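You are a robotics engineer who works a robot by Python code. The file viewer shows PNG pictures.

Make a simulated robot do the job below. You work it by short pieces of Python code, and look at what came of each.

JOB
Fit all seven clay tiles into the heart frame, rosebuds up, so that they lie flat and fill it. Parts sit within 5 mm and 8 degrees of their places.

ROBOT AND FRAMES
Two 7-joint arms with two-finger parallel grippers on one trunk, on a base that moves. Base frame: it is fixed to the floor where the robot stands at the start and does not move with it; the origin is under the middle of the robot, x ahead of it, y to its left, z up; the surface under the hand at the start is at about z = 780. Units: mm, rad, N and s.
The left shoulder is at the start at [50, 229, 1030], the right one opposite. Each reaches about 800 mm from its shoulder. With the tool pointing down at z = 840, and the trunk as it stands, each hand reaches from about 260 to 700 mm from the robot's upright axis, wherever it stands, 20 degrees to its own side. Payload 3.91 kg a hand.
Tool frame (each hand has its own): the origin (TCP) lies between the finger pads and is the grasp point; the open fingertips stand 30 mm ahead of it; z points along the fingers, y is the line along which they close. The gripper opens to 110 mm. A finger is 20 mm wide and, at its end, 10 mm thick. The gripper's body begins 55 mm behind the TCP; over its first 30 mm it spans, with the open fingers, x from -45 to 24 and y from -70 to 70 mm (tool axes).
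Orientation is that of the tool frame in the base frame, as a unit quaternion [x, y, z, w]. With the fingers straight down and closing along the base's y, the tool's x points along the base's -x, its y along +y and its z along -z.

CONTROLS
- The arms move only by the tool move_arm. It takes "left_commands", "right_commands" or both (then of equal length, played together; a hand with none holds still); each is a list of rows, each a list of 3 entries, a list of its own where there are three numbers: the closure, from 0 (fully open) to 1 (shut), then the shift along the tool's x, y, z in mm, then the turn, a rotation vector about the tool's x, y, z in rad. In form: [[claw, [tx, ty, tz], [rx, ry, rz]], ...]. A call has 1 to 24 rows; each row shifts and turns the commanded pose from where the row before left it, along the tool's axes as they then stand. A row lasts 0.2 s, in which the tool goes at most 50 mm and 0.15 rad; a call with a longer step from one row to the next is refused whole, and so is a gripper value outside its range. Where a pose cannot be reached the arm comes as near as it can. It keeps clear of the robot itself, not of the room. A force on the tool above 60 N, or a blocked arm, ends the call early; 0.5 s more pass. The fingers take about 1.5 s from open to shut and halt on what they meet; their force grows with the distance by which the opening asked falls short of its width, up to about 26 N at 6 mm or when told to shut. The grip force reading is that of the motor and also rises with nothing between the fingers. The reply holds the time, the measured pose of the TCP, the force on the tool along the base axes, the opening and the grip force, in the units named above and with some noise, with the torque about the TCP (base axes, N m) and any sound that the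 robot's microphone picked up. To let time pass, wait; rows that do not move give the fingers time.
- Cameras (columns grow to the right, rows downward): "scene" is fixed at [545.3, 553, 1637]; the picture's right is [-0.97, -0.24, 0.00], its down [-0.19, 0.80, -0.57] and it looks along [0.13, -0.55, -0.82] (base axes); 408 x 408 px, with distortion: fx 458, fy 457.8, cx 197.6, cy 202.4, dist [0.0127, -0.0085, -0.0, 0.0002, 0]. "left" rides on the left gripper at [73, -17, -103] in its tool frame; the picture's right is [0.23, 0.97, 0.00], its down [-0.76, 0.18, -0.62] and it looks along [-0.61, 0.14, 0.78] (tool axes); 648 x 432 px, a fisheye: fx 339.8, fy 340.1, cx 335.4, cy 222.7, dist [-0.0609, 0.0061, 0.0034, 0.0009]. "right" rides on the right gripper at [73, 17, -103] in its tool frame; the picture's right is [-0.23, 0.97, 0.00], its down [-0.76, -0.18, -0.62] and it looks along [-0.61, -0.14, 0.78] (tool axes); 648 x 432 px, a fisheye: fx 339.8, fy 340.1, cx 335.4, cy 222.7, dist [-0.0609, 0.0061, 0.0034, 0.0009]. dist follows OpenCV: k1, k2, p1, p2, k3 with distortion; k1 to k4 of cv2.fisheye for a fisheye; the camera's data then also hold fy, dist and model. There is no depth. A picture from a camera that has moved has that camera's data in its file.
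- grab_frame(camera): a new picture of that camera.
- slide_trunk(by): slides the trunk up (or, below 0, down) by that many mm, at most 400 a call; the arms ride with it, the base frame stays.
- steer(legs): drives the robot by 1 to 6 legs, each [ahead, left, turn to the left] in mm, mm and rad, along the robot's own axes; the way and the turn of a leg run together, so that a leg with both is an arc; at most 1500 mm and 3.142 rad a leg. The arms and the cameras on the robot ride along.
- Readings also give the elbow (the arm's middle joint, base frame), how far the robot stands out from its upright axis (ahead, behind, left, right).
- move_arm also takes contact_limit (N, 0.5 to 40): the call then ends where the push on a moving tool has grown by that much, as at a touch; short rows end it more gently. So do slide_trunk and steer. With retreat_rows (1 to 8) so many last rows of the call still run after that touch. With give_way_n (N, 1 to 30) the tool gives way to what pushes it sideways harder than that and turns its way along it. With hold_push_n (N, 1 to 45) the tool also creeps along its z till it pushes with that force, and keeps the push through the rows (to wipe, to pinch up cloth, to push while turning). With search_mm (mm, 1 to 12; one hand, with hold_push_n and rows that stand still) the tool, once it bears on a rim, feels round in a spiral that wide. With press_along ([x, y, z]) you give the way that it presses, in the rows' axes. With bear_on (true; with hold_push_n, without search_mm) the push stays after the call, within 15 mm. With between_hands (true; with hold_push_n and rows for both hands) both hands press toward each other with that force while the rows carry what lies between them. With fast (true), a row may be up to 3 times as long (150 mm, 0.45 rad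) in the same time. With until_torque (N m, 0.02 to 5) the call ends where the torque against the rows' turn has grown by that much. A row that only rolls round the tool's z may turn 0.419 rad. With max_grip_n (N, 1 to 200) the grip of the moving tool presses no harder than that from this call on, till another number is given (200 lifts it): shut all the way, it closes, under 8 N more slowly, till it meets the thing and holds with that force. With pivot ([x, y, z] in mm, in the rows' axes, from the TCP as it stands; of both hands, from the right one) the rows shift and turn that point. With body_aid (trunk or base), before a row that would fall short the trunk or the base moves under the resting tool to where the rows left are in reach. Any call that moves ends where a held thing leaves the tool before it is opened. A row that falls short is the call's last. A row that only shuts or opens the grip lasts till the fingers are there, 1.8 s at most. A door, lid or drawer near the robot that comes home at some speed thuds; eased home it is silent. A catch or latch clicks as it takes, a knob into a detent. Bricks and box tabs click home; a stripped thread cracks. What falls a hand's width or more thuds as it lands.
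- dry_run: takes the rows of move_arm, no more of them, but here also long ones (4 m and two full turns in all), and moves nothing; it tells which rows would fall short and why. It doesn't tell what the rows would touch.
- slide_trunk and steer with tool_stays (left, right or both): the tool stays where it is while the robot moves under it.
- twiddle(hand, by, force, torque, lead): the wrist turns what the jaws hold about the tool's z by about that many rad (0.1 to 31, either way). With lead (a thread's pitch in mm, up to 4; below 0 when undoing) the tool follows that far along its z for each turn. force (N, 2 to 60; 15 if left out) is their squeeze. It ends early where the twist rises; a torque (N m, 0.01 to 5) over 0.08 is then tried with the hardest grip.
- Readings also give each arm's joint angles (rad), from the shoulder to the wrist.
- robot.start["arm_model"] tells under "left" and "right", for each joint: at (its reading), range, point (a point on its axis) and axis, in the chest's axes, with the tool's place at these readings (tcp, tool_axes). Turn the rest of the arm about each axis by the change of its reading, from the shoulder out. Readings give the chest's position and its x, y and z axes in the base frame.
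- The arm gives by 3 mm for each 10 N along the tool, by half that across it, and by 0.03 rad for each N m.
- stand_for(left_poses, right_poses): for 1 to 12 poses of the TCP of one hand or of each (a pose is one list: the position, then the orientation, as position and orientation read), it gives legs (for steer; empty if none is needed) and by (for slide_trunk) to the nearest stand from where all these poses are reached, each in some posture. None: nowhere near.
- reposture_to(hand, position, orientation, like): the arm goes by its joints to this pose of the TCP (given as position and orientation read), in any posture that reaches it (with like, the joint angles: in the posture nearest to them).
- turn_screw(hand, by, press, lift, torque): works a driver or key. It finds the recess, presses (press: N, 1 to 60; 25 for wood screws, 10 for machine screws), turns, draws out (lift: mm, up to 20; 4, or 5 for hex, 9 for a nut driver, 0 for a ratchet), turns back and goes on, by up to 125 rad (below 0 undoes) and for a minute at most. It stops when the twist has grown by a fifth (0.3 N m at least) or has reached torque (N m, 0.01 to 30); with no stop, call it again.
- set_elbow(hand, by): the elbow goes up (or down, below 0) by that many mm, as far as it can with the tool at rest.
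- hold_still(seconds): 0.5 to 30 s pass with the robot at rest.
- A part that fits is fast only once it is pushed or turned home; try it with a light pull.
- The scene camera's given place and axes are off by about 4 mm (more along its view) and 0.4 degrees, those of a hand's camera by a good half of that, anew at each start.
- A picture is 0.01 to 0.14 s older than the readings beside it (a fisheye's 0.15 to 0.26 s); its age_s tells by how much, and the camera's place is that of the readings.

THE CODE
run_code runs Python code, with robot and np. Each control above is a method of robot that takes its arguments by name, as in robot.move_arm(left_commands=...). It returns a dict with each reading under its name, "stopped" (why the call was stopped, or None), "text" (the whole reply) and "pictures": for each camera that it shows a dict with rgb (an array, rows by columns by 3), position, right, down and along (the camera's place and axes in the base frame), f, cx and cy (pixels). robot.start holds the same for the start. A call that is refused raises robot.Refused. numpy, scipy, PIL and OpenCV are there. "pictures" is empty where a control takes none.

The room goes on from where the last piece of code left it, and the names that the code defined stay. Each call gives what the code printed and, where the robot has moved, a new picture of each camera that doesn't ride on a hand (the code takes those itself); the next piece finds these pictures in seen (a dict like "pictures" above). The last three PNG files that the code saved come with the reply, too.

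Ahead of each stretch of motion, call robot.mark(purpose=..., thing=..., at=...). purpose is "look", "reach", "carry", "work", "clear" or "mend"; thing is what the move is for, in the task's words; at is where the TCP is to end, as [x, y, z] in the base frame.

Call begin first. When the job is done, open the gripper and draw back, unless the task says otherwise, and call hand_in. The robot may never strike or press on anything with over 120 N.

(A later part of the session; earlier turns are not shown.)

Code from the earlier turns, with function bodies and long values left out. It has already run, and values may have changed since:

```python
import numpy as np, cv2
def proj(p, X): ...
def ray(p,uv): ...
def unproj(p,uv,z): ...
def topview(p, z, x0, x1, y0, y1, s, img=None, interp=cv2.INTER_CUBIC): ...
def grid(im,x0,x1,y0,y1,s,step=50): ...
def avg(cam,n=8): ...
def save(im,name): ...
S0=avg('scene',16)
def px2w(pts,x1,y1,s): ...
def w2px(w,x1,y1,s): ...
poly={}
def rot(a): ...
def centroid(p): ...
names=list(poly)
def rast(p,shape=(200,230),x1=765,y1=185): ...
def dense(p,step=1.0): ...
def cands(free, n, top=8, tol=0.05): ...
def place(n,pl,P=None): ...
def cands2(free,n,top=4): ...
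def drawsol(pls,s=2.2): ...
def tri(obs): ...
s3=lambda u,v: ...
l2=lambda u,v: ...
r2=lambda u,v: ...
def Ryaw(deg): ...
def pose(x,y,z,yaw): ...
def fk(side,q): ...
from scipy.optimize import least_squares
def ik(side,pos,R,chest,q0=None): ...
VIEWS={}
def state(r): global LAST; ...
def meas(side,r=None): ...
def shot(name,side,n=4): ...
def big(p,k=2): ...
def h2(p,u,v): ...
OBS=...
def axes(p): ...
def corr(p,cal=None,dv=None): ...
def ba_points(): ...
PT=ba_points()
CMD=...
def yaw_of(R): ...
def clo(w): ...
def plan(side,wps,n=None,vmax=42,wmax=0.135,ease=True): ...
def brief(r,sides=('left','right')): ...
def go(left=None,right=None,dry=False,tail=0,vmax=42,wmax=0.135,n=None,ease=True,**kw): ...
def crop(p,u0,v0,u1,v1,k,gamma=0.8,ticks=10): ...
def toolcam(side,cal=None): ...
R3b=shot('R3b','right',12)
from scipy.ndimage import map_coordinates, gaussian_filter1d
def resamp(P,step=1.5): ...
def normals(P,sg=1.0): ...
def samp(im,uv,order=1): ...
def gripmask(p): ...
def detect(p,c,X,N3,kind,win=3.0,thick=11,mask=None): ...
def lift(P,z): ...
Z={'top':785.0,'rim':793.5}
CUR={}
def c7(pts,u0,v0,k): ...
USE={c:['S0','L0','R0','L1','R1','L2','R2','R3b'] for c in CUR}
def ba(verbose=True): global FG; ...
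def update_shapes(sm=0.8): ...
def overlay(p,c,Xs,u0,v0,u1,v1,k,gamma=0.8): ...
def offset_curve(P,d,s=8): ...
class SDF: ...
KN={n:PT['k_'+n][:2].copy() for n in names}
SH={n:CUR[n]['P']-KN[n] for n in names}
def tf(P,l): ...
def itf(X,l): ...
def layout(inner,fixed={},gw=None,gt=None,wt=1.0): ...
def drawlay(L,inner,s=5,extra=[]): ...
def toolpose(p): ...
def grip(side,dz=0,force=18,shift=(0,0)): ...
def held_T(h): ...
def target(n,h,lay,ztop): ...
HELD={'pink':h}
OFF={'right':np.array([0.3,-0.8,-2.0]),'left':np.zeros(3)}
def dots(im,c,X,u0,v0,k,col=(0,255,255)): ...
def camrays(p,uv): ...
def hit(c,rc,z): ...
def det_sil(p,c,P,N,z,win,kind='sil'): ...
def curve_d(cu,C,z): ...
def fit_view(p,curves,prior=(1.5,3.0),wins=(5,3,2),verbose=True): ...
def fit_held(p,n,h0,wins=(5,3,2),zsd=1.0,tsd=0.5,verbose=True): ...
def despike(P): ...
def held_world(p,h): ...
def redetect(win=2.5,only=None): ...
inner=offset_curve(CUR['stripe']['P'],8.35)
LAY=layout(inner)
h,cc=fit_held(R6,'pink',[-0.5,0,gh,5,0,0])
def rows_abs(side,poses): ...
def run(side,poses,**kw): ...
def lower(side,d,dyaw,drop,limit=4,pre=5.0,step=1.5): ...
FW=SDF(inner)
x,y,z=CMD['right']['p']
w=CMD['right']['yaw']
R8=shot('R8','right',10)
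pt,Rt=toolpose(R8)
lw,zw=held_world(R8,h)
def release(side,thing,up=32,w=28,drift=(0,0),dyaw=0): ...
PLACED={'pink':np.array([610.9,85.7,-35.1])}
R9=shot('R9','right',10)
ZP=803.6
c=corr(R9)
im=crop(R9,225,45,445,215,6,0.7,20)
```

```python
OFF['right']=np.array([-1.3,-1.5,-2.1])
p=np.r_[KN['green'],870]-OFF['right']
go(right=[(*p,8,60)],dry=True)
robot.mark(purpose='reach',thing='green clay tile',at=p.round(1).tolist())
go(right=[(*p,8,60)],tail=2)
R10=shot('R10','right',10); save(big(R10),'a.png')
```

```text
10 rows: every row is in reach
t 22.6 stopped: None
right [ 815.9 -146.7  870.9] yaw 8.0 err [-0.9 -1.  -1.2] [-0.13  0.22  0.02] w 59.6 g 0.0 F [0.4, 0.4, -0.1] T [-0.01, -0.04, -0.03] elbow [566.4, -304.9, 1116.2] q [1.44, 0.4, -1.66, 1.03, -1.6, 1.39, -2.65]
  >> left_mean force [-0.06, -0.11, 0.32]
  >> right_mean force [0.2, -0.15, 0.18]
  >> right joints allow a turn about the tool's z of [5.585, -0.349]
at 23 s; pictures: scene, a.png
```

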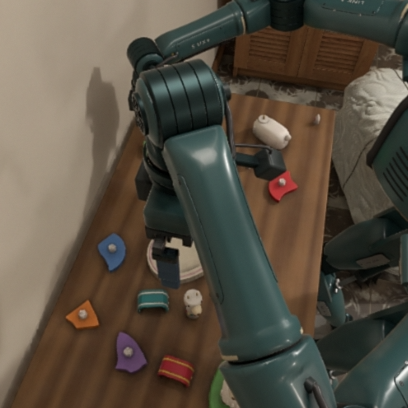

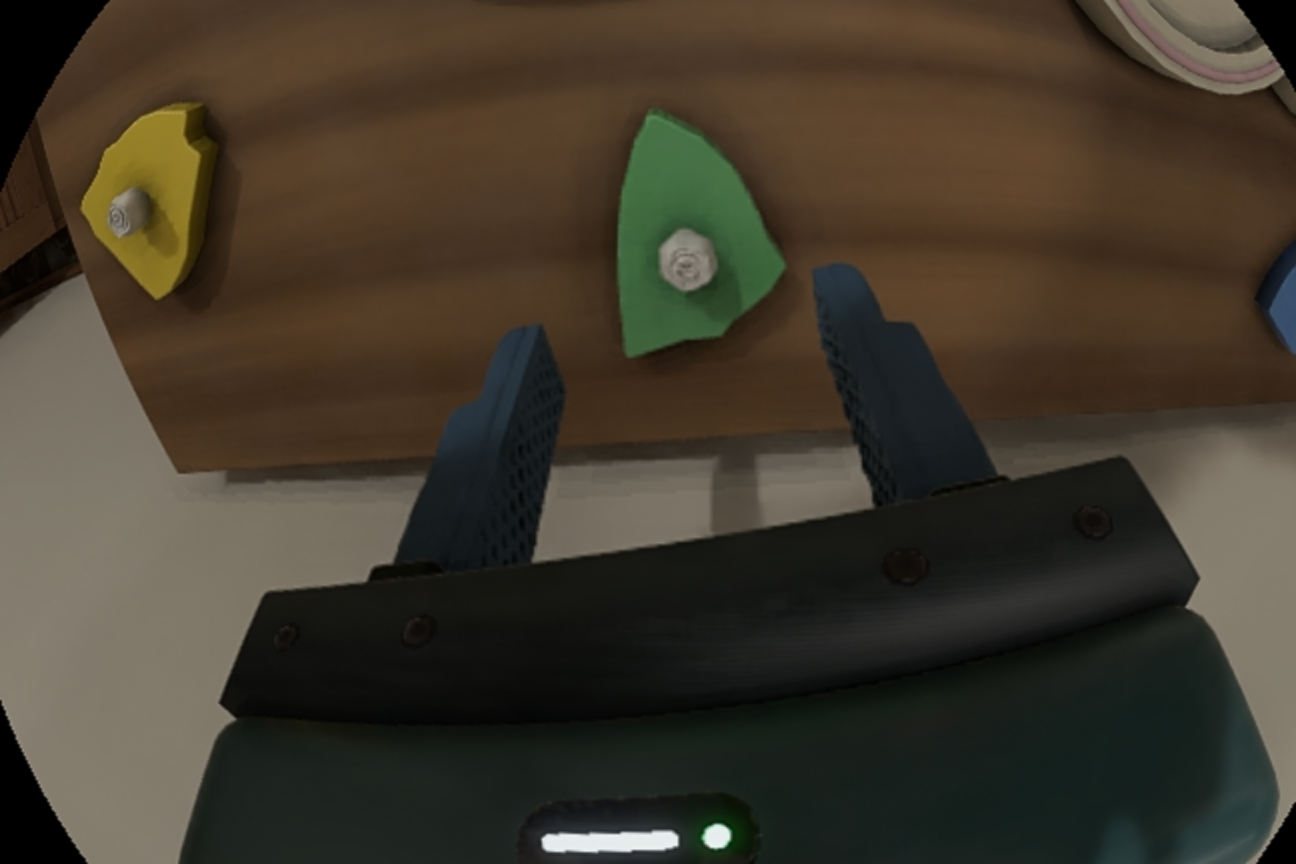

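```python
def knob_mask(p,knobs):
    m=gripmask(p); c=corr(p); a=np.arange(0,6.3,.4)
    for (x,y,z) in knobs:
        X=np.array([[x+8.8*np.cos(t),y+8.8*np.sin(t),z+dz] for t in a for dz in (0,16)])
        if ((X-c['position'])@c['along']).min()>20: cv2.fillConvexPoly(m,cv2.convexHull(np.round(proj(c,X)).astype(np.int32)),1)
    p['mask']=m
for v in ['R3b','R4']: knob_mask(VIEWS[v],[(*KN['pink'],Z['top'])])
fit_view(R10,[(CUR[n]['P'],Z['top'],'sil') for n in('green','yellow')]+[(CUR['stripe']['P'],Z['rim'],'stripe')])
for n in ('green','yellow','stripe'): USE[n]+=['R10']
USE['stripe']+=['R7','R9']; USE['red']+=['R9']
OBS['k_green']['R10']=np.array([343.8,129.8]); OBS['k_yellow']['R10']=np.array([64,105.8]); OBS['t_fr']['R10']=np.array([88.5,236])
def refine(its=2,wins=(3,2.5,2),keep=('pink',)):
    for it in range(its):
        redetect(wins[it]); ba(it==its-1); update_shapes()
        for n in names: CUR[n]['P']=despike(CUR[n]['P'])
refine(3)
print({k:v.round(1).tolist() for k,v in PT.items() if k[0]=='k'}); print(toolpose(R10)[0].round(1),CMD['right']['p'])
c=corr(R10); im=crop(R10,290,45,410,190,6,0.7,20); dots(im,c,lift(CUR['green']['P'],Z['top']),290,45,6)
im2=crop(R10,20,40,140,185,6,0.7,20); dots(im2,c,lift(CUR['yellow']['P'],Z['top']),20,40,6)
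save(np.hstack([im,im2]),'a.png')
```

```text
view fit: n [132, 146, 51] rms 0.88 dv [-1.5  0.6 -0.2 -1.4 -2.6 -1.4]
rms 0.21 cal [[-0.3, 0.6, 3.5, -2.6, -0.2, -1.1], [-2.5, 0.8, -0.6, -5.0, 0.5, -3.8], [1.4, -0.7, 3.7, 0.6, 4.8, -1.8]] fg [ 1.1 -0.  -0.3] z [790.6 800.6] [0.8 0.8]
{'L0': [0.4, 0.2, -0.7, 0.2, 0.0, 0.6], 'L1': [0.5, 0.1, 0.5, 0.4, -1.7, 0.2], 'L2': [-0.7, -0.3, -0.0, -0.7, 0.8, -1.1], 'R0': [0.3, 0.3, 0.7, 0.1, -1.8, 0.5], 'R1': [-0.0, -0.5, 0.6, -0.8, -0.9, -0.3], 'R10': [-0.6, 0.2, 0.2, -0.2, 0.3, -0.3], 'R2': [-0.5, 0.4, 0.8, 0.4, 0.3, -0.1], 'R3b': [-0.1, -0.3, -0.8, 0.3, 0.4, 0.5], 'R4': [0.1, 0.2, -0.1, 0.3, 0.3, 0.9], 'R5': [0.8, -1.2, 0.2, -0.1, -0.1, -0.1], 'R6': [-0.9, 0.9, -0.6, -0.4, 1.4, -1.4], 'R7': [-0.1, 0.2, -0.1, 0.1, 0.2, 0.2], 'R9': [0.6, -0.8, -1.5, 0.5, -0.7, -0.0], 'S0': [-0.0, -0.1, -0.0, -0.0, 0.1, -0.0]}
{'k_red': [503.2, -115.4, 798.6], 'k_pink': [491.9, 12.9, 799.1], 'k_yellow': [761.4, -336.0, 798.5], 'k_green': [814.6, -145.9, 799.9], 'k_blue': [821.8, 140.2, 800.0], 'k_orange': [828.1, 288.5, 799.8], 'k_purple': [721.2, 335.0, 799.8]}
[ 815.1 -147.7  869.7] [ 816.82649716 -145.67238074  872.1       ]
at 23 s; pictures: a.png
```

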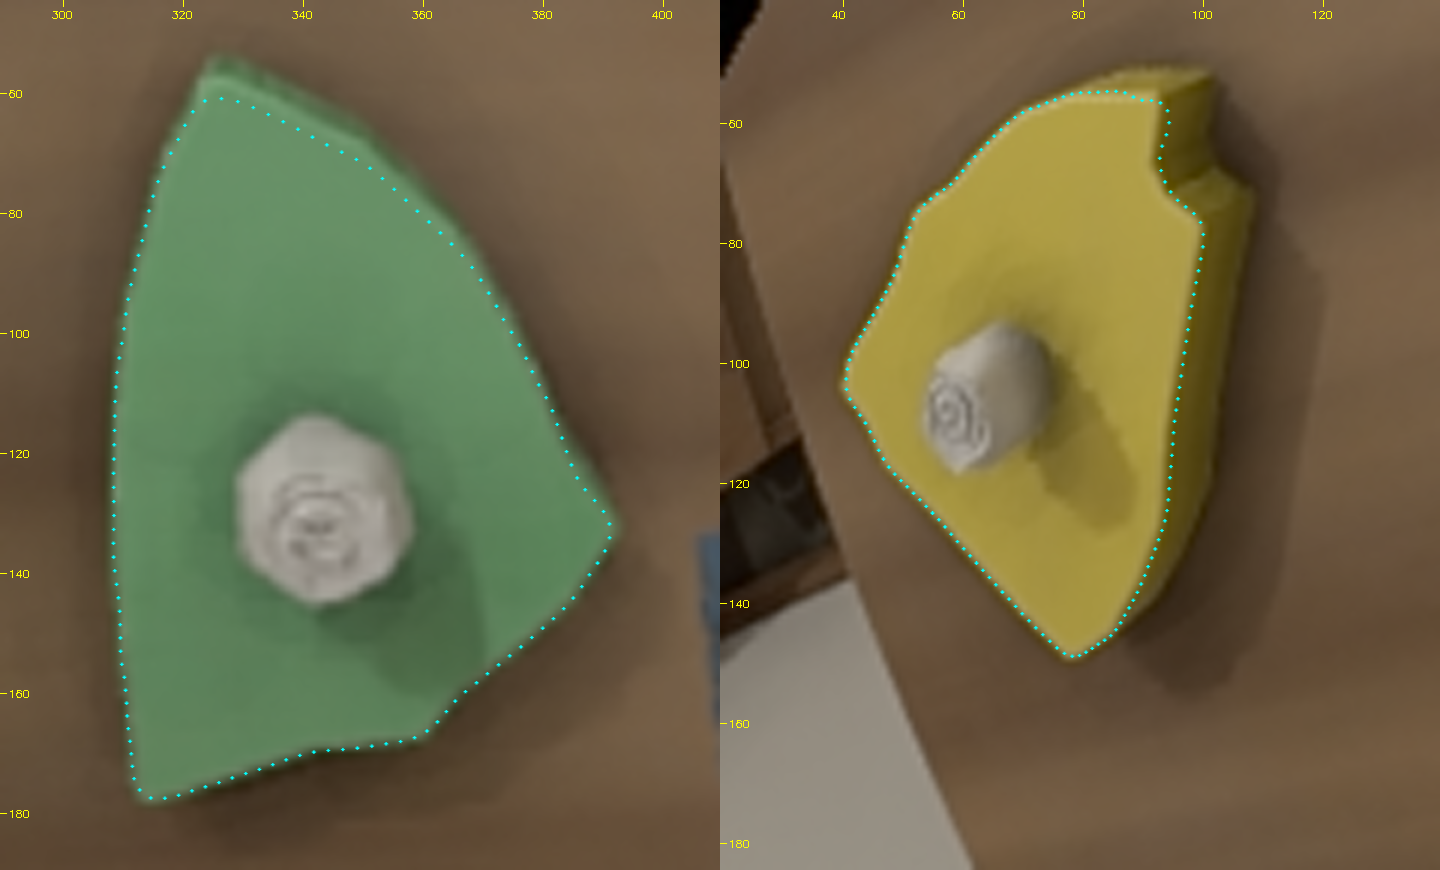

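```python
import inspect
TH=11.0
def detect_sil(p,c,X,N3,win):
    uv=proj(c,X); T3=np.cross([0,0,1.],N3); t=proj(c,X+T3*.2)-uv; t/=np.linalg.norm(t,axis=1,keepdims=True)
    n=np.stack([t[:,1],-t[:,0]],-1); dn=(proj(c,X+N3*.2)-uv)/.2; n*=np.sign((n*dn).sum(1))[:,None]; ppm=(n*dn).sum(1)
    o=np.arange(-win-2.5,win+2.51,0.25)
    G=uv[:,None,None,:]+o[None,:,None,None]*n[:,None,None,:]+np.array([-.8,0,.8])[None,None,:,None]*t[:,None,None,:]
    I=samp(p['rgb'],G).mean(2)
    if 'mask' not in p: p['mask']=gripmask(p)
    mask=p['mask']; H_,W_=mask.shape; g=np.round(G[:,:,1]).astype(int); inb=(g[...,0]>=0)&(g[...,0]<W_)&(g[...,1]>=0)&(g[...,1]<H_)
    bad=(~inb|(mask[g[...,1].clip(0,H_-1),g[...,0].clip(0,W_-1)]>0))[:,np.abs(o)<=win].any(1)
    ch=I/I.sum(-1,keepdims=True); a=ch[:,:4].mean(1); b=ch[:,-4:].mean(1); dd=a-b; nn=np.linalg.norm(dd,axis=1)
    v=(ch*dd[:,None,:]).sum(-1)/np.maximum(nn,1e-6)[:,None]
    sc=-gaussian_filter1d(v,2.5,axis=1,order=1,mode='nearest')
    gl=np.linalg.norm(gaussian_filter1d(I,2.0,axis=1,order=1,mode='nearest'),axis=-1)*4
    ins=np.where(np.abs(o)<=win)[0]; idx=[];out=[]
    def sub(s,i): return o[i]+.25*0.5*(s[i-1]-s[i+1])/(s[i-1]-2*s[i]+s[i+1])
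    for j in np.where(~bad&(nn>0.02))[0]:
        s=sc[j]; pk=[i for i in ins if s[i]>=s[i-1] and s[i]>s[i+1] and s[i]>0.03*nn[j]]
        if not pk: continue
        i=max(pk,key=lambda i:s[i]); e=sub(s,i); s=gl[j]
        pk=[k for k in range(max(1,i-4),min(len(o)-1,i+5)) if s[k]>=s[k-1] and s[k]>s[k+1] and s[k]>3]
        if pk: e=sub(s,min(pk,key=lambda k:abs(k-i)))
        idx.append(j); out.append(uv[j]+e*n[j])
    idx=np.array(idx,int); return idx,np.array(out).reshape(-1,2),1/ppm[idx]
_detect=detect
def detect(p,c,X,N3,kind,win=3.0,thick=11,mask=None):
    return detect_sil(p,c,X,N3,win) if kind=='max' else _detect(p,c,X,N3,kind,win,thick,mask)
refine(3,(5,3,2))
print({k:v.round(1).tolist() for k,v in PT.items() if k[0]=='k'}); print(toolpose(R10)[0].round(1),CMD['right']['p'])
c=corr(R10); im=crop(R10,290,45,410,190,6,0.7,20); dots(im,c,lift(CUR['green']['P'],Z['top']),290,45,6)
im2=crop(R10,20,40,140,185,6,0.7,20); dots(im2,c,lift(CUR['yellow']['P'],Z['top']),20,40,6)
save(np.hstack([im,im2]),'a.png')
c=corr(R3b); im=crop(R3b,90,70,400,185,5,0.7,20)
for n in('red','pink'): dots(im,c,lift(CUR[n]['P'],Z['top']),90,70,5)
save(im,'b.png')
```

```text
rms 0.26 cal [[-0.3, 0.6, 3.4, -2.6, -0.0, -1.7], [-2.6, 0.5, -0.7, -6.7, 1.6, -4.0], [1.5, -0.1, 3.6, 1.2, 4.6, -1.9]] fg [ 1.1 -0.1 -0.3] z [791.  800.8] [0.8 0.8]
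{'L0': [0.5, 0.1, -0.6, 0.2, 0.1, 0.9], 'L1': [0.5, 0.1, 0.5, 0.3, -1.9, 0.3], 'L2': [-0.7, -0.2, 0.1, -0.7, 0.7, -1.3], 'R0': [0.6, 0.3, 0.5, -0.0, -1.1, 0.3], 'R1': [-0.0, -0.4, 0.2, -1.2, -0.7, -0.0], 'R10': [-0.4, -0.1, -0.1, 1.5, 0.2, -0.6], 'R2': [-0.8, 0.6, 0.9, 0.0, 0.7, -0.7], 'R3b': [-0.1, -0.4, -0.9, 0.6, 0.3, 1.0], 'R4': [0.0, 0.4, 0.1, 0.2, 0.1, 0.7], 'R5': [0.5, -0.6, 0.7, -0.5, -0.2, 0.2], 'R6': [-0.7, 0.9, -0.4, -0.3, 2.3, -1.3], 'R7': [-0.1, 0.2, -0.0, 0.1, 0.2, 0.2], 'R9': [0.6, -0.8, -1.4, 0.4, -0.3, 0.1], 'S0': [-0.0, -0.0, -0.1, -0.1, 0.1, -0.0]}
{'k_red': [503.4, -115.2, 798.9], 'k_pink': [492.0, 12.9, 799.3], 'k_yellow': [761.6, -335.4, 798.6], 'k_green': [814.7, -145.9, 800.1], 'k_blue': [821.8, 140.3, 800.4], 'k_orange': [828.1, 288.6, 800.2], 'k_purple': [721.2, 335.1, 800.1]}
[ 815.3 -147.8  869.4] [ 816.82649716 -145.67238074  872.1       ]
at 23 s; pictures: a.png, b.png
```

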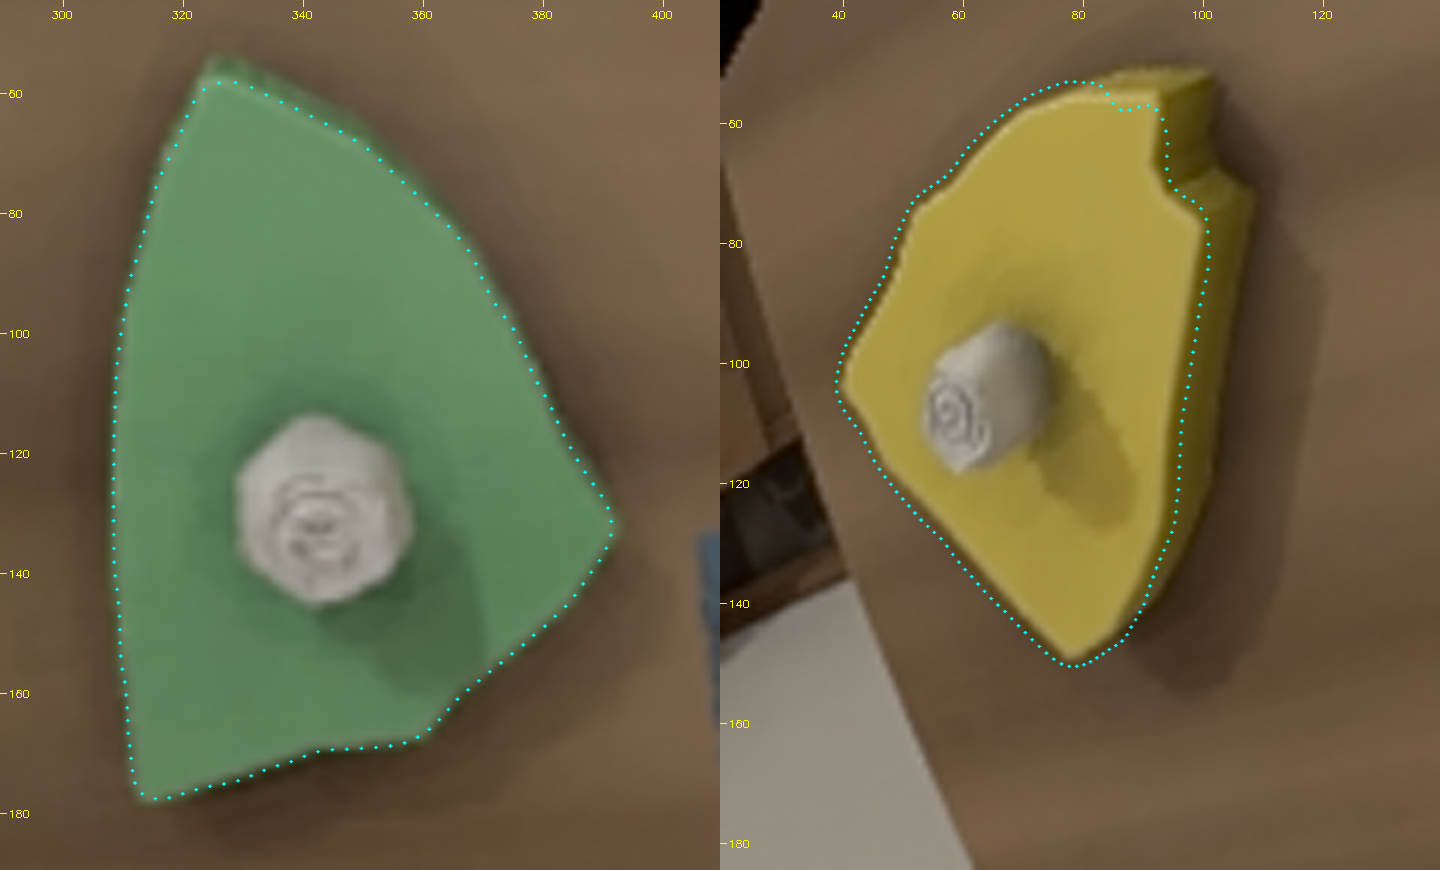

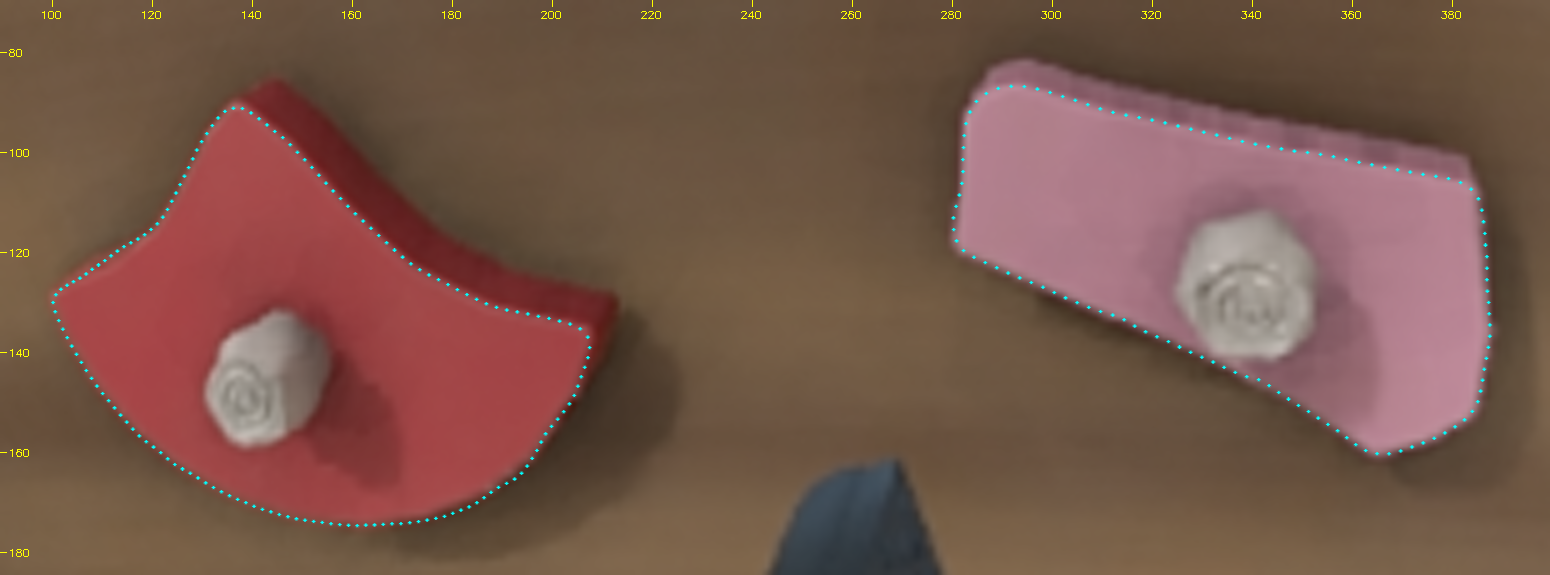

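```python
def detect(p,c,X,N3,kind,win=3.0,thick=11,mask=None):
    return detect_sil(p,c,X,N3,win) if kind=='chroma' else _detect(p,c,X,N3,kind,win,thick,mask)
def det_sil(p,c,P,N,z,win,kind='sil',sel=None):
    X=lift(P,z); dz=np.zeros(len(P)); v=c['position'][:2]-P; face=(v*N).sum(1)/np.linalg.norm(X-c['position'],axis=1)
    ok=((X-c['position'])@c['along'])/np.linalg.norm(X-c['position'],axis=1)>0.3
    if sel is not None: ok&=sel
    groups=[(ok,{'top':'max','away':'max'}.get(kind,kind))]
    if kind=='away': groups=[(ok&(face<-0.02),'max')]
    if kind=='sil':
        dz[face>0]=-TH; X[:,2]+=dz
        top=proj(c,lift(P,z)).astype(np.float32); bot=proj(c,lift(P,z-TH)).astype(np.float32); uv=proj(c,X)
        for j in np.where(ok)[0]:
            if cv2.pointPolygonTest(top if face[j]>0 else bot,tuple(map(float,uv[j])),True)>0.3: ok[j]=False
        groups=[(ok&(face<=0.04),'max'),(ok&(face>0.04),'chroma')]
    I=[np.zeros(0,int)];U=[np.zeros((0,2))];M=[np.zeros(0)]
    for g,k in groups:
        if g.sum()<2: continue
        idx,uv,mpp=detect(p,c,X[g],lift(N,0)[g],k,win,TH); I.append(np.where(g)[0][idx]);U.append(uv);M.append(mpp)
    idx=np.concatenate(I); return idx,camrays(p,np.concatenate(U)),np.concatenate(M),dz[idx]
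CUR['yellow']['kind']='top'
refine(2,(3,2))
def sync():
    global inner,FW
    inner=offset_curve(CUR['stripe']['P'],8.35); FW=SDF(inner)
    for n in names:
        if n not in PLACED and n not in LOCK: KN[n]=PT['k_'+n][:2].copy()
        SH[n]=CUR[n]['P']-KN[n]
LOCK=set(); sync()
pt,Rt=toolpose(R10); off=pt-CMD['right']['p']; print(off.round(1),KN['green'])
tgt=np.r_[KN['green'],Z['top']+33.0]-off
robot.mark(purpose='reach',thing='green clay tile',at=tgt.round(1).tolist())
go(right=[(*tgt,8,32)],vmax=13,tail=1)
grip('right')
R11=shot('R11','right',10); save(crop(R11,240,60,460,260,5),'a.png')
```

```text
rms 0.22 cal [[-0.2, 0.7, 3.6, -2.2, -0.3, -1.2], [-2.4, 0.8, -0.6, -4.9, 0.3, -4.4], [1.6, -0.3, 3.8, 1.0, 4.5, -1.7]] fg [ 1.1 -0.  -0.3] z [790.6 800.6] [0.8 0.8]
{'L0': [0.5, 0.2, -0.6, 0.2, -0.0, 0.6], 'L1': [0.5, 0.1, 0.5, 0.3, -1.9, 0.2], 'L2': [-0.5, -0.4, -0.1, -0.6, 0.8, -1.0], 'R0': [0.4, 0.2, 0.9, 0.2, -1.7, 0.2], 'R1': [-0.0, -0.5, 0.8, -0.7, -1.0, -0.4], 'R10': [-0.4, 0.1, 0.1, -0.1, 0.3, -0.4], 'R2': [-0.4, 0.5, 1.0, 0.2, 0.3, 0.1], 'R3b': [-0.2, -0.3, -0.6, 0.5, 0.7, 0.1], 'R4': [-0.0, 0.2, -0.3, 0.2, 0.2, 1.0], 'R5': [0.5, -0.6, 0.4, -0.3, -0.2, 0.1], 'R6': [-0.8, 0.8, -0.6, -0.3, 1.5, -1.1], 'R7': [-0.1, 0.2, -0.1, 0.0, 0.2, 0.2], 'R9': [0.6, -0.9, -1.5, 0.5, -0.6, 0.3], 'S0': [-0.0, -0.1, -0.0, -0.1, 0.1, -0.0]}
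[-1.5 -2.  -2.5] [ 814.73409809 -145.95874032]
t 24.3 stopped: None
right [ 813.8 -143.5  825.2] yaw 7.9 err [-2.4  0.4 -0.9] [ 0.02 -0.23 -0.09] w 31.3 g 0.1 F [-0.1, -0.5, 0.0] T [-0.03, 0.01, -0.02] elbow [562.2, -295.7, 1096.7] q [1.36, 0.36, -1.68, 0.96, -1.63, 1.31, -2.66]
  >> right joints allow a turn about the tool's z of [5.585, -0.349]
t 25.7 stopped: None
right [ 813.8 -143.4  825.1] yaw 7.9 err [-2.4  0.5 -1. ] [ 0.02 -0.23 -0.09] w 14.2 g 16.9 F [0.1, 0.8, 0.1] T [0.01, -0.01, 0.04] elbow [562.2, -295.7, 1096.7] q [1.36, 0.36, -1.68, 0.96, -1.63, 1.31, -2.66]
  >> left_mean force [-0.29, -0.05, 0.03]
  >> right_mean force [-0.02, -0.02, 0.23]
  >> right joints allow a turn about the tool's z of [5.585, -0.349]
at 26 s; pictures: scene, a.png
```

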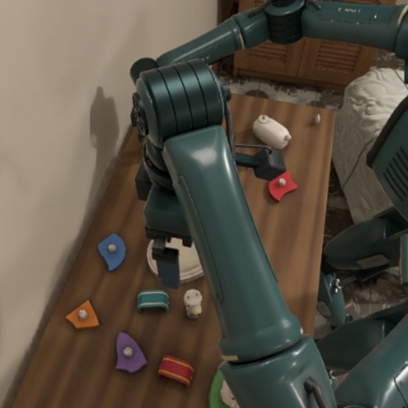

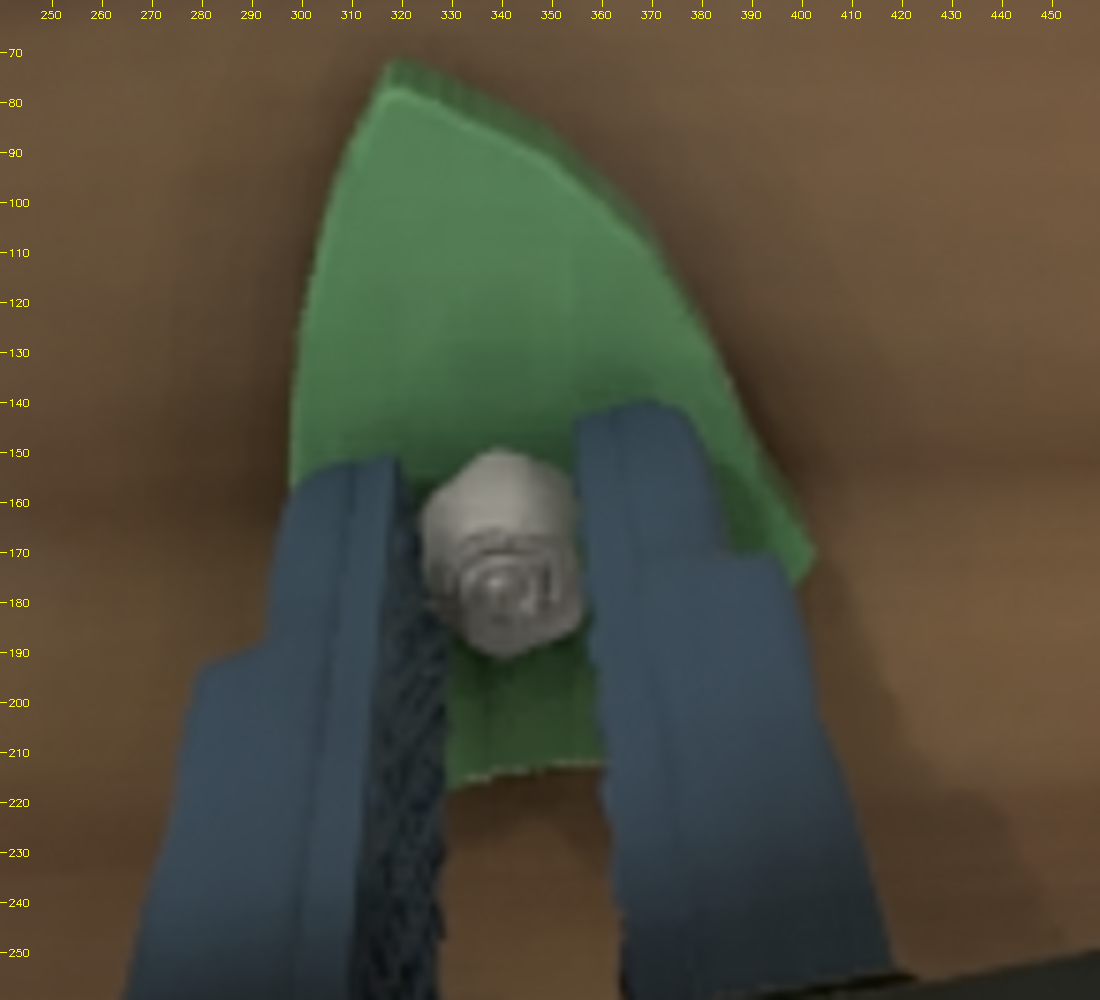

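```python
ZP=803.3
def fit_placed(views,n,l0,z=None,wins=(3,2),kind='top',verbose=True,selfn=None):
    z=ZP if z is None else z; l=np.array(l0,float); P=SH[n]; N=normals(P)
    for win in wins:
        O=[]
        for v in views:
            p=VIEWS[v]; c=corr(p); Pw=tf(P,l); Nw=N@rot(np.radians(l[2])).T
            idx,rc,mpp,dz=det_sil(p,c,Pw,Nw,z,win,kind,None if selfn is None else selfn(Pw,Nw,c)); O.append((idx,hit(c,rc,z+dz),mpp))
        f=lambda l:np.concatenate([((itf(X,l)-P[idx])*N[idx]).sum(1)/(0.6*mpp) for idx,X,mpp in O]+[(l-l0)/3])
        s=least_squares(f,l,loss='soft_l1'); l=s.x
    if verbose: print('placed',n,l.round(2),[len(o[0]) for o in O],'rms',np.sqrt(np.mean(s.fun**2)).round(2))
    return l
LOCK.add('green')
knob_mask(R9,[(611,86,ZP)])
PLACED['pink']=fit_placed(['R9'],'pink',PLACED['pink'])
LAY['pink'][2]-=360
LAY=layout(inner,fixed=PLACED,gw=1.0)
fit_view(R11,[(CUR['yellow']['P'],Z['top'],'top'),(CUR['green']['P'],Z['top'],'sil')])
gh=toolpose(R11)[0][2]-Z['top']; print(gh,toolpose(R11)[0])
h,cc=fit_held(R11,'green',[0,0,gh,-8,0,0]); HELD['green']=h
im=crop(R11,240,60,460,260,5); dots(im,cc,lift(SH['green'],0),240,60,5); save(im,'a.png')
save(drawlay(LAY,inner),'b.png')
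lay=LAY['green']-[0,0,360]; p,yaw=target('green',h,lay,ZP+18); p=p-OFF['right']; print(p,yaw)
c=CMD['right']['p']
wp=[(c[0]-4,c[1]+3,c[2]+25,5,None),((c[0]+p[0])/2,(c[1]+p[1])/2,880,(yaw+8)/2,None),(*p,yaw,None)]
PL=go(right=wp,dry=True,tail=2)
```

```text
placed pink [611.47  85.92 -34.68] [95] rms 0.83
gaps wall/tile [1.   1.37] rms 1.77
orange [624.4  51.4 256.5] {'wall': 0.3, 'yellow': 0.4, 'purple': 0.9, 'pink': 1.1}
blue [708.6  22.3 153.6] {'wall': 0.5, 'yellow': 0.9, 'purple': 1.1}
green [658.1 128.  229.5] {'wall': 0.8, 'yellow': 1.2, 'pink': 1.0, 'red': 0.9}
yellow [675.3  72.5 243.9] {'wall': 2.1, 'orange': 0.5, 'blue': 1.0, 'green': 1.2, 'purple': 1.1, 'pink': 1.0, 'red': 0.1}
purple [663.5  10.2   1.3] {'wall': 0.8, 'orange': 0.9, 'blue': 1.1, 'yellow': 1.1}
pink [611.5  85.9 -34.7] {'wall': 1.4, 'orange': 1.1, 'green': 1.0, 'yellow': 1.0}
red [707.5 125.1  32.1] {'wall': 0.7, 'green': 0.9, 'yellow': 0.1}
view fit: n [127, 72] rms 0.67 dv [ 0.9 -1.3 -1.3  0.6 -2.5 -4.3]
32.872764089550515 [ 815.05950553 -146.2799491   823.46356293]
held green [0.45, 0.36, 33.17, -8.05, 0.05, 0.07] n 71 rms 0.55
[658.85499147 129.35220916 856.56634304] -122.4391545225902
22 rows: every row is in reach
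at 26 s; pictures: scene, a.png, b.png
```

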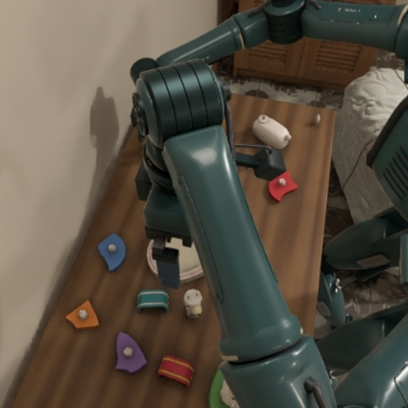

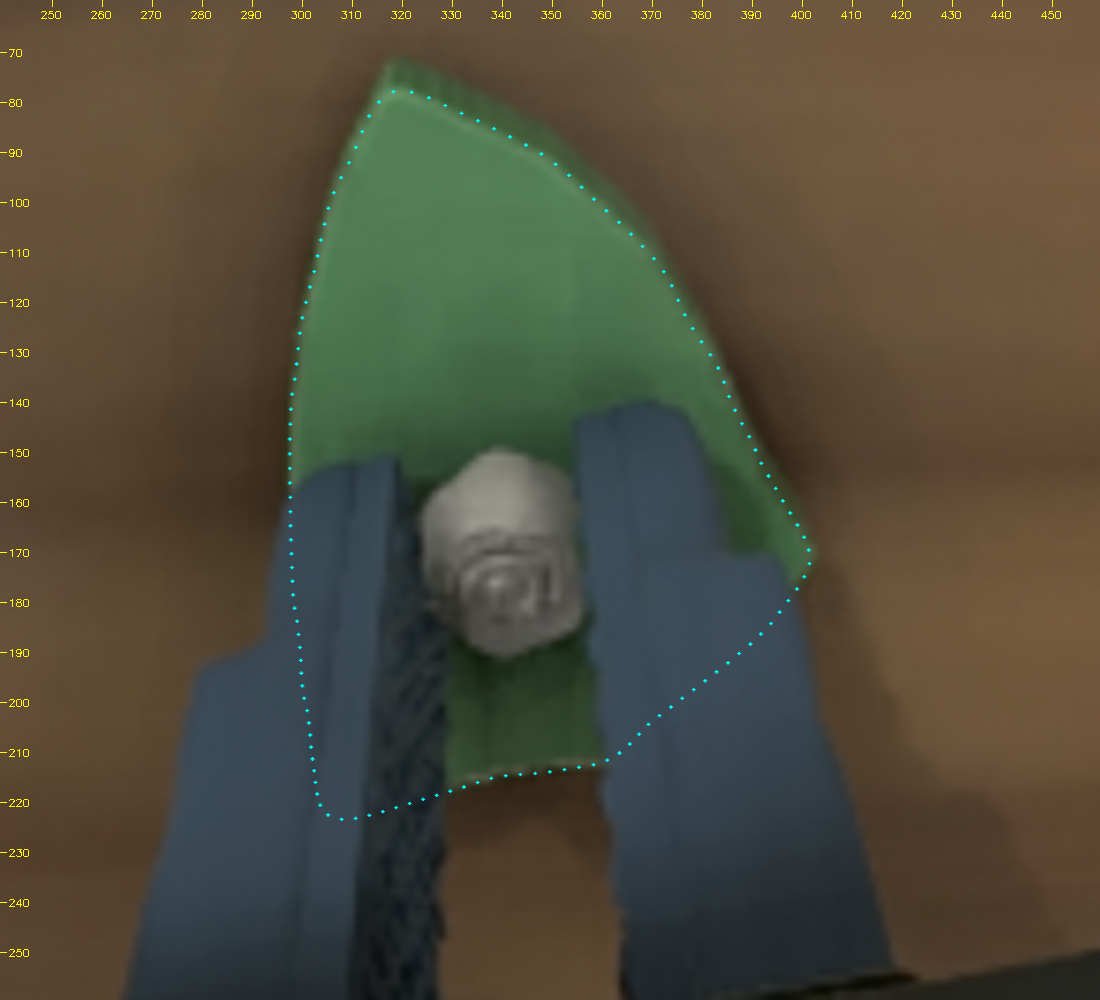

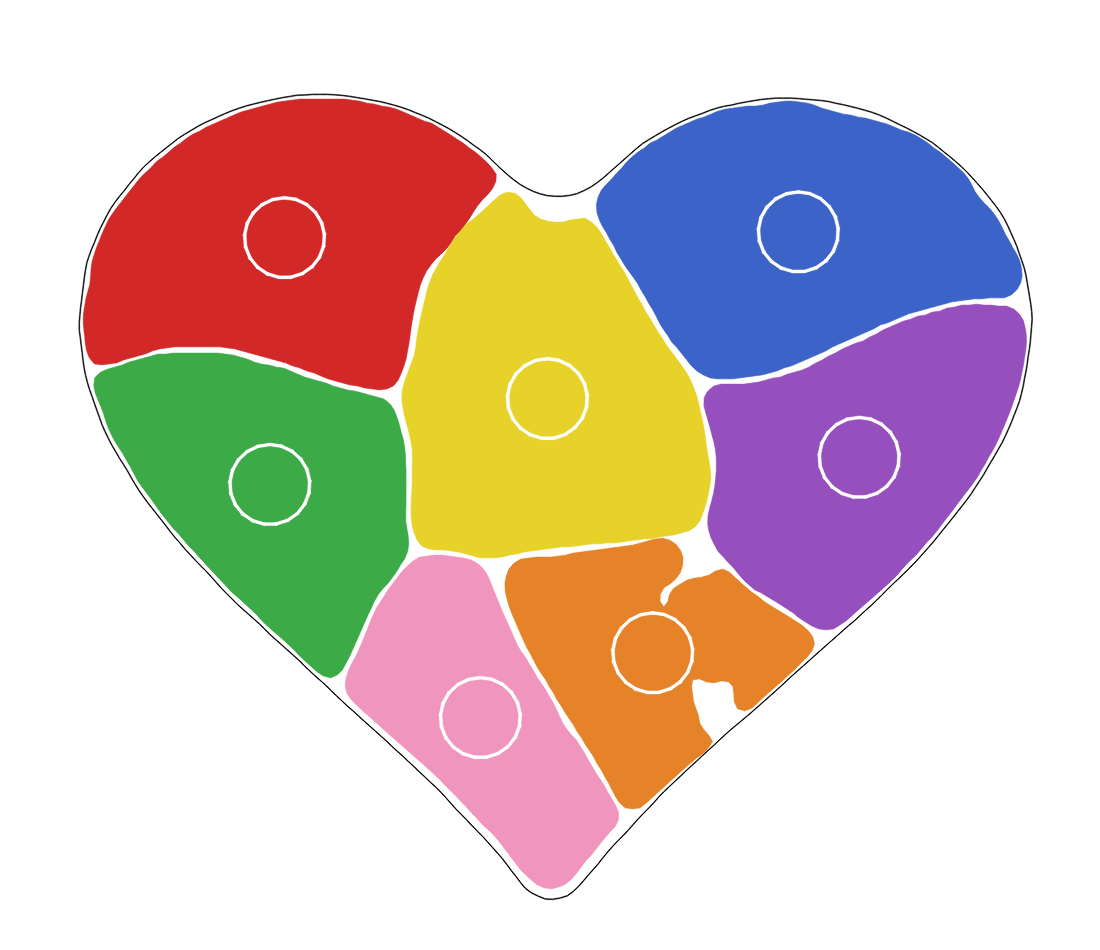

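```python
CUR['orange']['P']=resamp(unproj(corr(S0),proj(S0,lift(poly['orange'],790)),Z['top'])[:,:2])
for w_ in (2,2): redetect(w_,only=['orange']); update_shapes(); CUR['orange']['P']=despike(CUR['orange']['P'])
sync()
def sweep(n,h,Q,off):
    worst=99
    for q in Q:
        o=q[:3]+off+Ryaw(q[3])@h[:3]; X=tf(SH[n],np.r_[o[:2],q[3]+h[3]]); zb=o[2]-12
        for m,l in PLACED.items():
            d=np.linalg.norm(X-l[:2],axis=1).min()-8.5
            if cv2.pointPolygonTest(X.astype(np.float32),tuple(map(float,l[:2])),False)>0: d=-1
            worst=min(worst,max(d,zb-(ZP+16)))
    return worst
print('clearance to placed knobs',sweep('green',h,PL['right'][2],OFF['right']))
robot.mark(purpose='carry',thing='green clay tile',at=p.round(1).tolist())
go(right=wp,tail=2)
R12=shot('R12','right',10); save(big(R12),'a.png')
```

```text
Traceback (most recent call last):
  File "code42", line 3, in <module>
    for w_ in (2,2): redetect(w_,only=['orange']); update_shapes(); CUR['orange']['P']=despike(CUR['orange']['P'])
                                                   ~~~~~~~~~~~~~^^
  File "code21", line 128, in update_shapes
    cu['P']=resamp(gaussian_filter1d(cu['P']+cu['N']*(num/np.maximum(den,1e-9))[:,None],0.5,axis=0,mode='wrap'))
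                                             ~~~~~~~^~~~~~~~~~~~~~~~~~~~~~~~~~~~~~~~~~~
ValueError: operands could not be broadcast together with shapes (147,2) (148,1)
at 26 s; pictures: none, as the robot has not moved
```

```python
def reshape(n,wins=(2,2)):
    for w_ in wins:
        for cu in CUR.values(): cu['obs']={}
        redetect(w_,only=[n]); update_shapes(); CUR[n]['P']=despike(CUR[n]['P'])
print({n:len(c['P']) for n,c in CUR.items()})
CUR['orange']['P']=resamp(unproj(corr(S0),proj(S0,lift(poly['orange'],790)),Z['top'])[:,:2]); reshape('orange')
keepSH=dict(SH); sync()
print({n:round(float(np.abs(SDF(keepSH[n],3)(SH[n])).max()),2) for n in names})
def sweep(n,h,Q,off):
    worst=99
    for q in Q:
        o=q[:3]+off+Ryaw(q[3])@h[:3]; X=tf(SH[n],np.r_[o[:2],q[3]+h[3]]); zb=o[2]-12
        for m,l in PLACED.items():
            d=np.linalg.norm(X-l[:2],axis=1).min()-8.5
            if cv2.pointPolygonTest(X.astype(np.float32),tuple(map(float,l[:2])),False)>0: d=-1
            worst=min(worst,max(d,zb-(ZP+16)))
    return worst
cl=sweep('green',h,PL['right'][2],OFF['right']); print('clearance to placed knobs',cl); assert cl>5
robot.mark(purpose='carry',thing='green clay tile',at=p.round(1).tolist())
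go(right=wp,tail=2)
R12=shot('R12','right',10); save(big(R12),'a.png')
```

```text
{'orange': 118, 'blue': 145, 'green': 133, 'yellow': 148, 'purple': 137, 'pink': 120, 'red': 154, 'stripe': 407}
{'orange': 5.13, 'blue': 0.18, 'green': 0.35, 'yellow': 0.23, 'purple': 0.27, 'pink': 0.26, 'red': 0.29}
clearance to placed knobs 12.616915916535472
t 30.2 stopped: None
right [656.9 129.3 855.9] yaw -122.1 err [-2.  -0.1 -0.7] [-0.09 -0.31  0.34] w 14.2 g 17.3 F [-0.9, 0.7, -0.5] T [0.02, -0.03, 0.04] elbow [576.0, -157.1, 1086.8] q [1.35, -0.09, -1.65, 1.24, -1.77, 1.44, 0.35]
  >> left_mean force [0.59, -0.15, -0.22]
  >> right_mean force [0.05, 0.11, -0.12]
  >> right joints allow a turn about the tool's z of [2.618, -3.316]
at 30 s; pictures: scene, a.png
```

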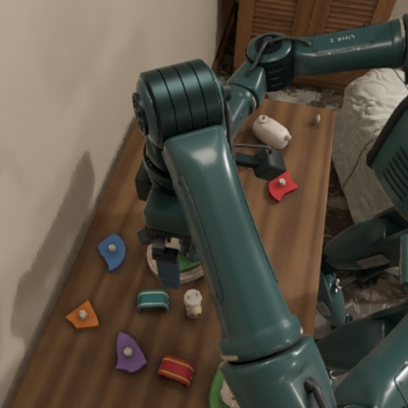

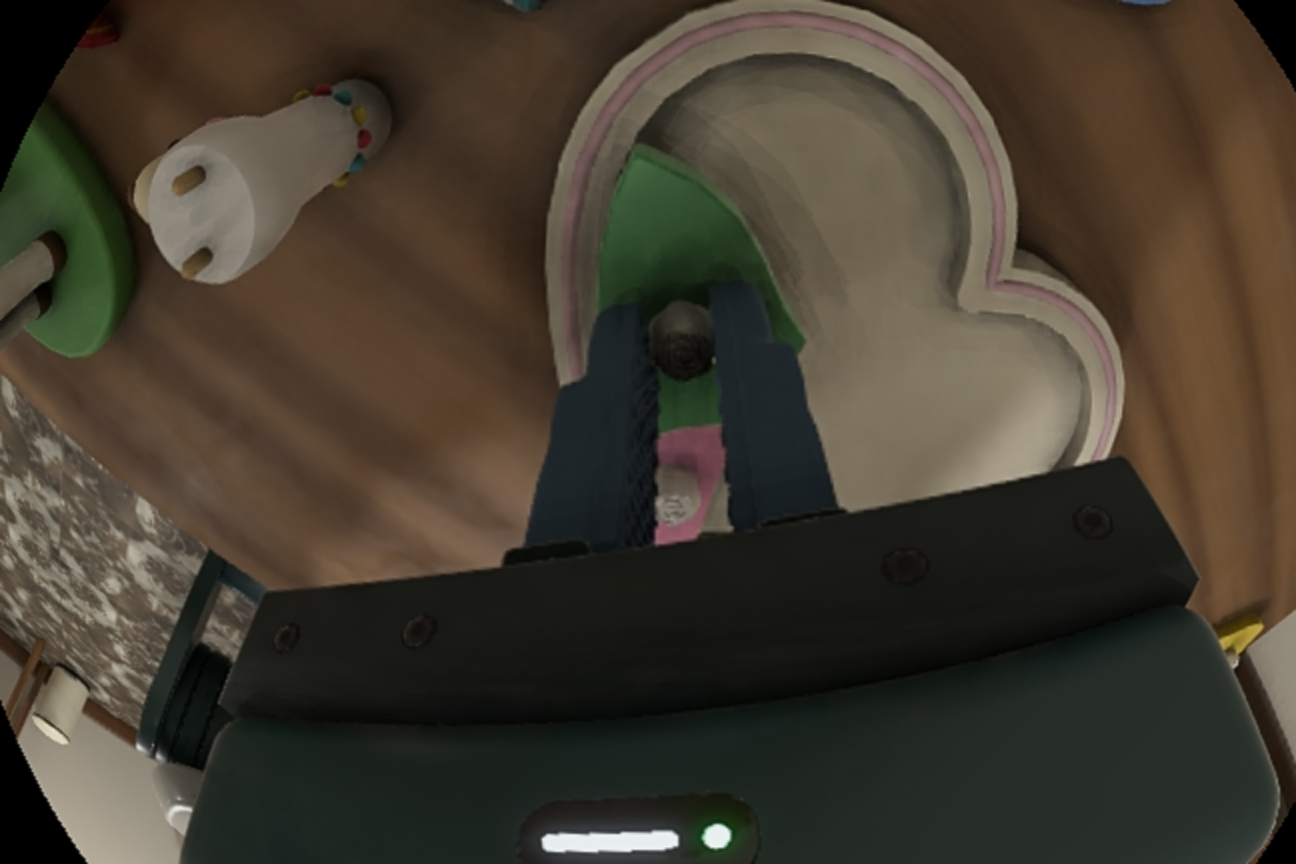

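```python
def stripe(): return [(CUR['stripe']['P'],Z['rim'],'stripe')]
fit_view(R12,stripe())
USE['stripe']+=['R12']
def refine(its=2,wins=(2.5,2,2),shapes=None):
    for it in range(its):
        redetect(wins[it]); ba(it==its-1)
        keep={n:CUR[n]['P'].copy() for n in CUR}; update_shapes()
        for n in names: CUR[n]['P']=despike(CUR[n]['P']) if (shapes is None or n in shapes) else keep[n]
refine(2,shapes=('pink','red','green','yellow'))
sync()
PLACED['pink']=fit_placed(['R9'],'pink',PLACED['pink'])
LAY=layout(inner,fixed=PLACED,gw=1.0)
fit_view(R12,stripe())
h,cc=fit_held(R12,'green',HELD['green']*[1,1,0,1,0,0]+[0,0,32.9,0,0,0])
lw,zw=held_world(R12,h); print(toolpose(R12)[0].round(1),CMD['right']['p'].round(1),lw,zw,LAY['green'])
def gaps_at(n,l):
    X=tf(SH[n],l); g={'wall':round(float(-FW(X).max()),1)}
    for m,lm in PLACED.items():
        if m!=n:
            d=float(SDF(SH[m],4)(itf(X,lm)).min())
            if d<8: g[m]=round(d,1)
    return g
print(gaps_at('green',lw),gaps_at('green',LAY['green']))
c=corr(R12); im=crop(R12,260,0,580,280,4,0.7,20)
dots(im,cc,lift(SH['green'],0),260,0,4); dots(im,c,lift(inner,Z['rim']-0.6),260,0,4,(0,255,0)); dots(im,c,lift(tf(SH['pink'],PLACED['pink']),ZP),260,0,4,(255,255,0))
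dots(im,c,np.array([[*PLACED['pink'][:2],ZP+15]]),260,0,4,(255,0,0))
save(im,'a.png')
```

```text
view fit: n [208] rms 0.32 dv [-0.8 -0.1 -0.9 -3.8  0.1 -3.6]
rms 0.21 cal [[-0.2, 0.6, 3.9, -2.5, -0.2, -1.3], [-2.4, 0.7, -0.0, -5.5, 0.3, -4.2], [1.5, -0.3, 3.7, 0.9, 4.2, -1.8]] fg [ 0.9 -0.1 -0.4] z [790.1 800.1] [0.7 0.7]
{'L0': [0.5, 0.2, -0.6, 0.2, 0.0, 0.6], 'L1': [0.5, 0.1, 0.6, 0.3, -1.9, 0.2], 'L2': [-0.5, -0.3, -0.0, -0.6, 0.7, -1.0], 'R0': [0.3, 0.3, 0.9, 0.2, -1.6, 0.2], 'R1': [-0.1, -0.5, 0.8, -0.7, -0.8, -0.4], 'R10': [-0.2, 0.1, 0.2, -0.1, 0.2, -0.6], 'R12': [-0.4, -0.3, -0.3, -0.1, 0.2, -0.5], 'R2': [-0.4, 0.5, 1.2, 0.2, 0.3, 0.2], 'R3b': [-0.1, -0.3, -0.6, 0.4, 0.7, 0.3], 'R4': [0.0, 0.3, -0.2, 0.2, 0.2, 1.1], 'R5': [0.5, -0.6, 0.4, -0.3, -0.2, 0.1], 'R6': [-0.7, 1.0, -0.5, -0.3, 1.5, -1.0], 'R7': [0.1, 0.4, -0.1, 0.2, 0.0, 0.3], 'R9': [0.8, -0.6, -1.5, 0.5, -0.7, 0.3], 'S0': [-0.0, -0.1, -0.0, -0.0, 0.1, -0.0]}
placed pink [611.47  86.34 -34.72] [95] rms 0.77
gaps wall/tile [1.   1.33] rms 0.56
orange [625.   51.3 256.8] {'wall': 0.6, 'yellow': 0.9, 'purple': 1.0, 'pink': 1.1}
blue [708.7  22.6 153.8] {'wall': 0.5, 'yellow': 0.9, 'purple': 1.1}
green [659.  128.5 229.6] {'wall': 0.8, 'yellow': 1.3, 'pink': 0.9, 'red': 0.7}
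yellow [675.9  72.6 244.3] {'wall': 2.0, 'orange': 0.9, 'blue': 0.9, 'green': 1.2, 'purple': 1.1, 'pink': 1.2, 'red': 0.1}
purple [664.6  10.2   1.4] {'wall': 0.7, 'orange': 1.0, 'blue': 1.1, 'yellow': 1.1}
pink [611.5  86.3 -34.7] {'wall': 1.2, 'orange': 1.1, 'green': 0.9, 'yellow': 1.2}
red [707.9 125.2  32.4] {'wall': 0.6, 'green': 0.7, 'yellow': 0.2}
view fit: n [209] rms 0.15 dv [-0.4 -0.3 -0.3 -0.4  0.1 -0.8]
held green [-2.47, -0.1, 38.88, -5.63, -0.15, 0.24] n 71 rms 1.77
[659.  129.1 855.2] [658.9 129.4 856.6] [ 657.6539549   126.94624562 -127.96930211] 816.2860491375418 [658.98431789 128.50799527 229.64410508]
{'wall': 0.8, 'pink': -1.9} {'wall': 0.8, 'pink': 0.9}
at 30 s; pictures: a.png
```

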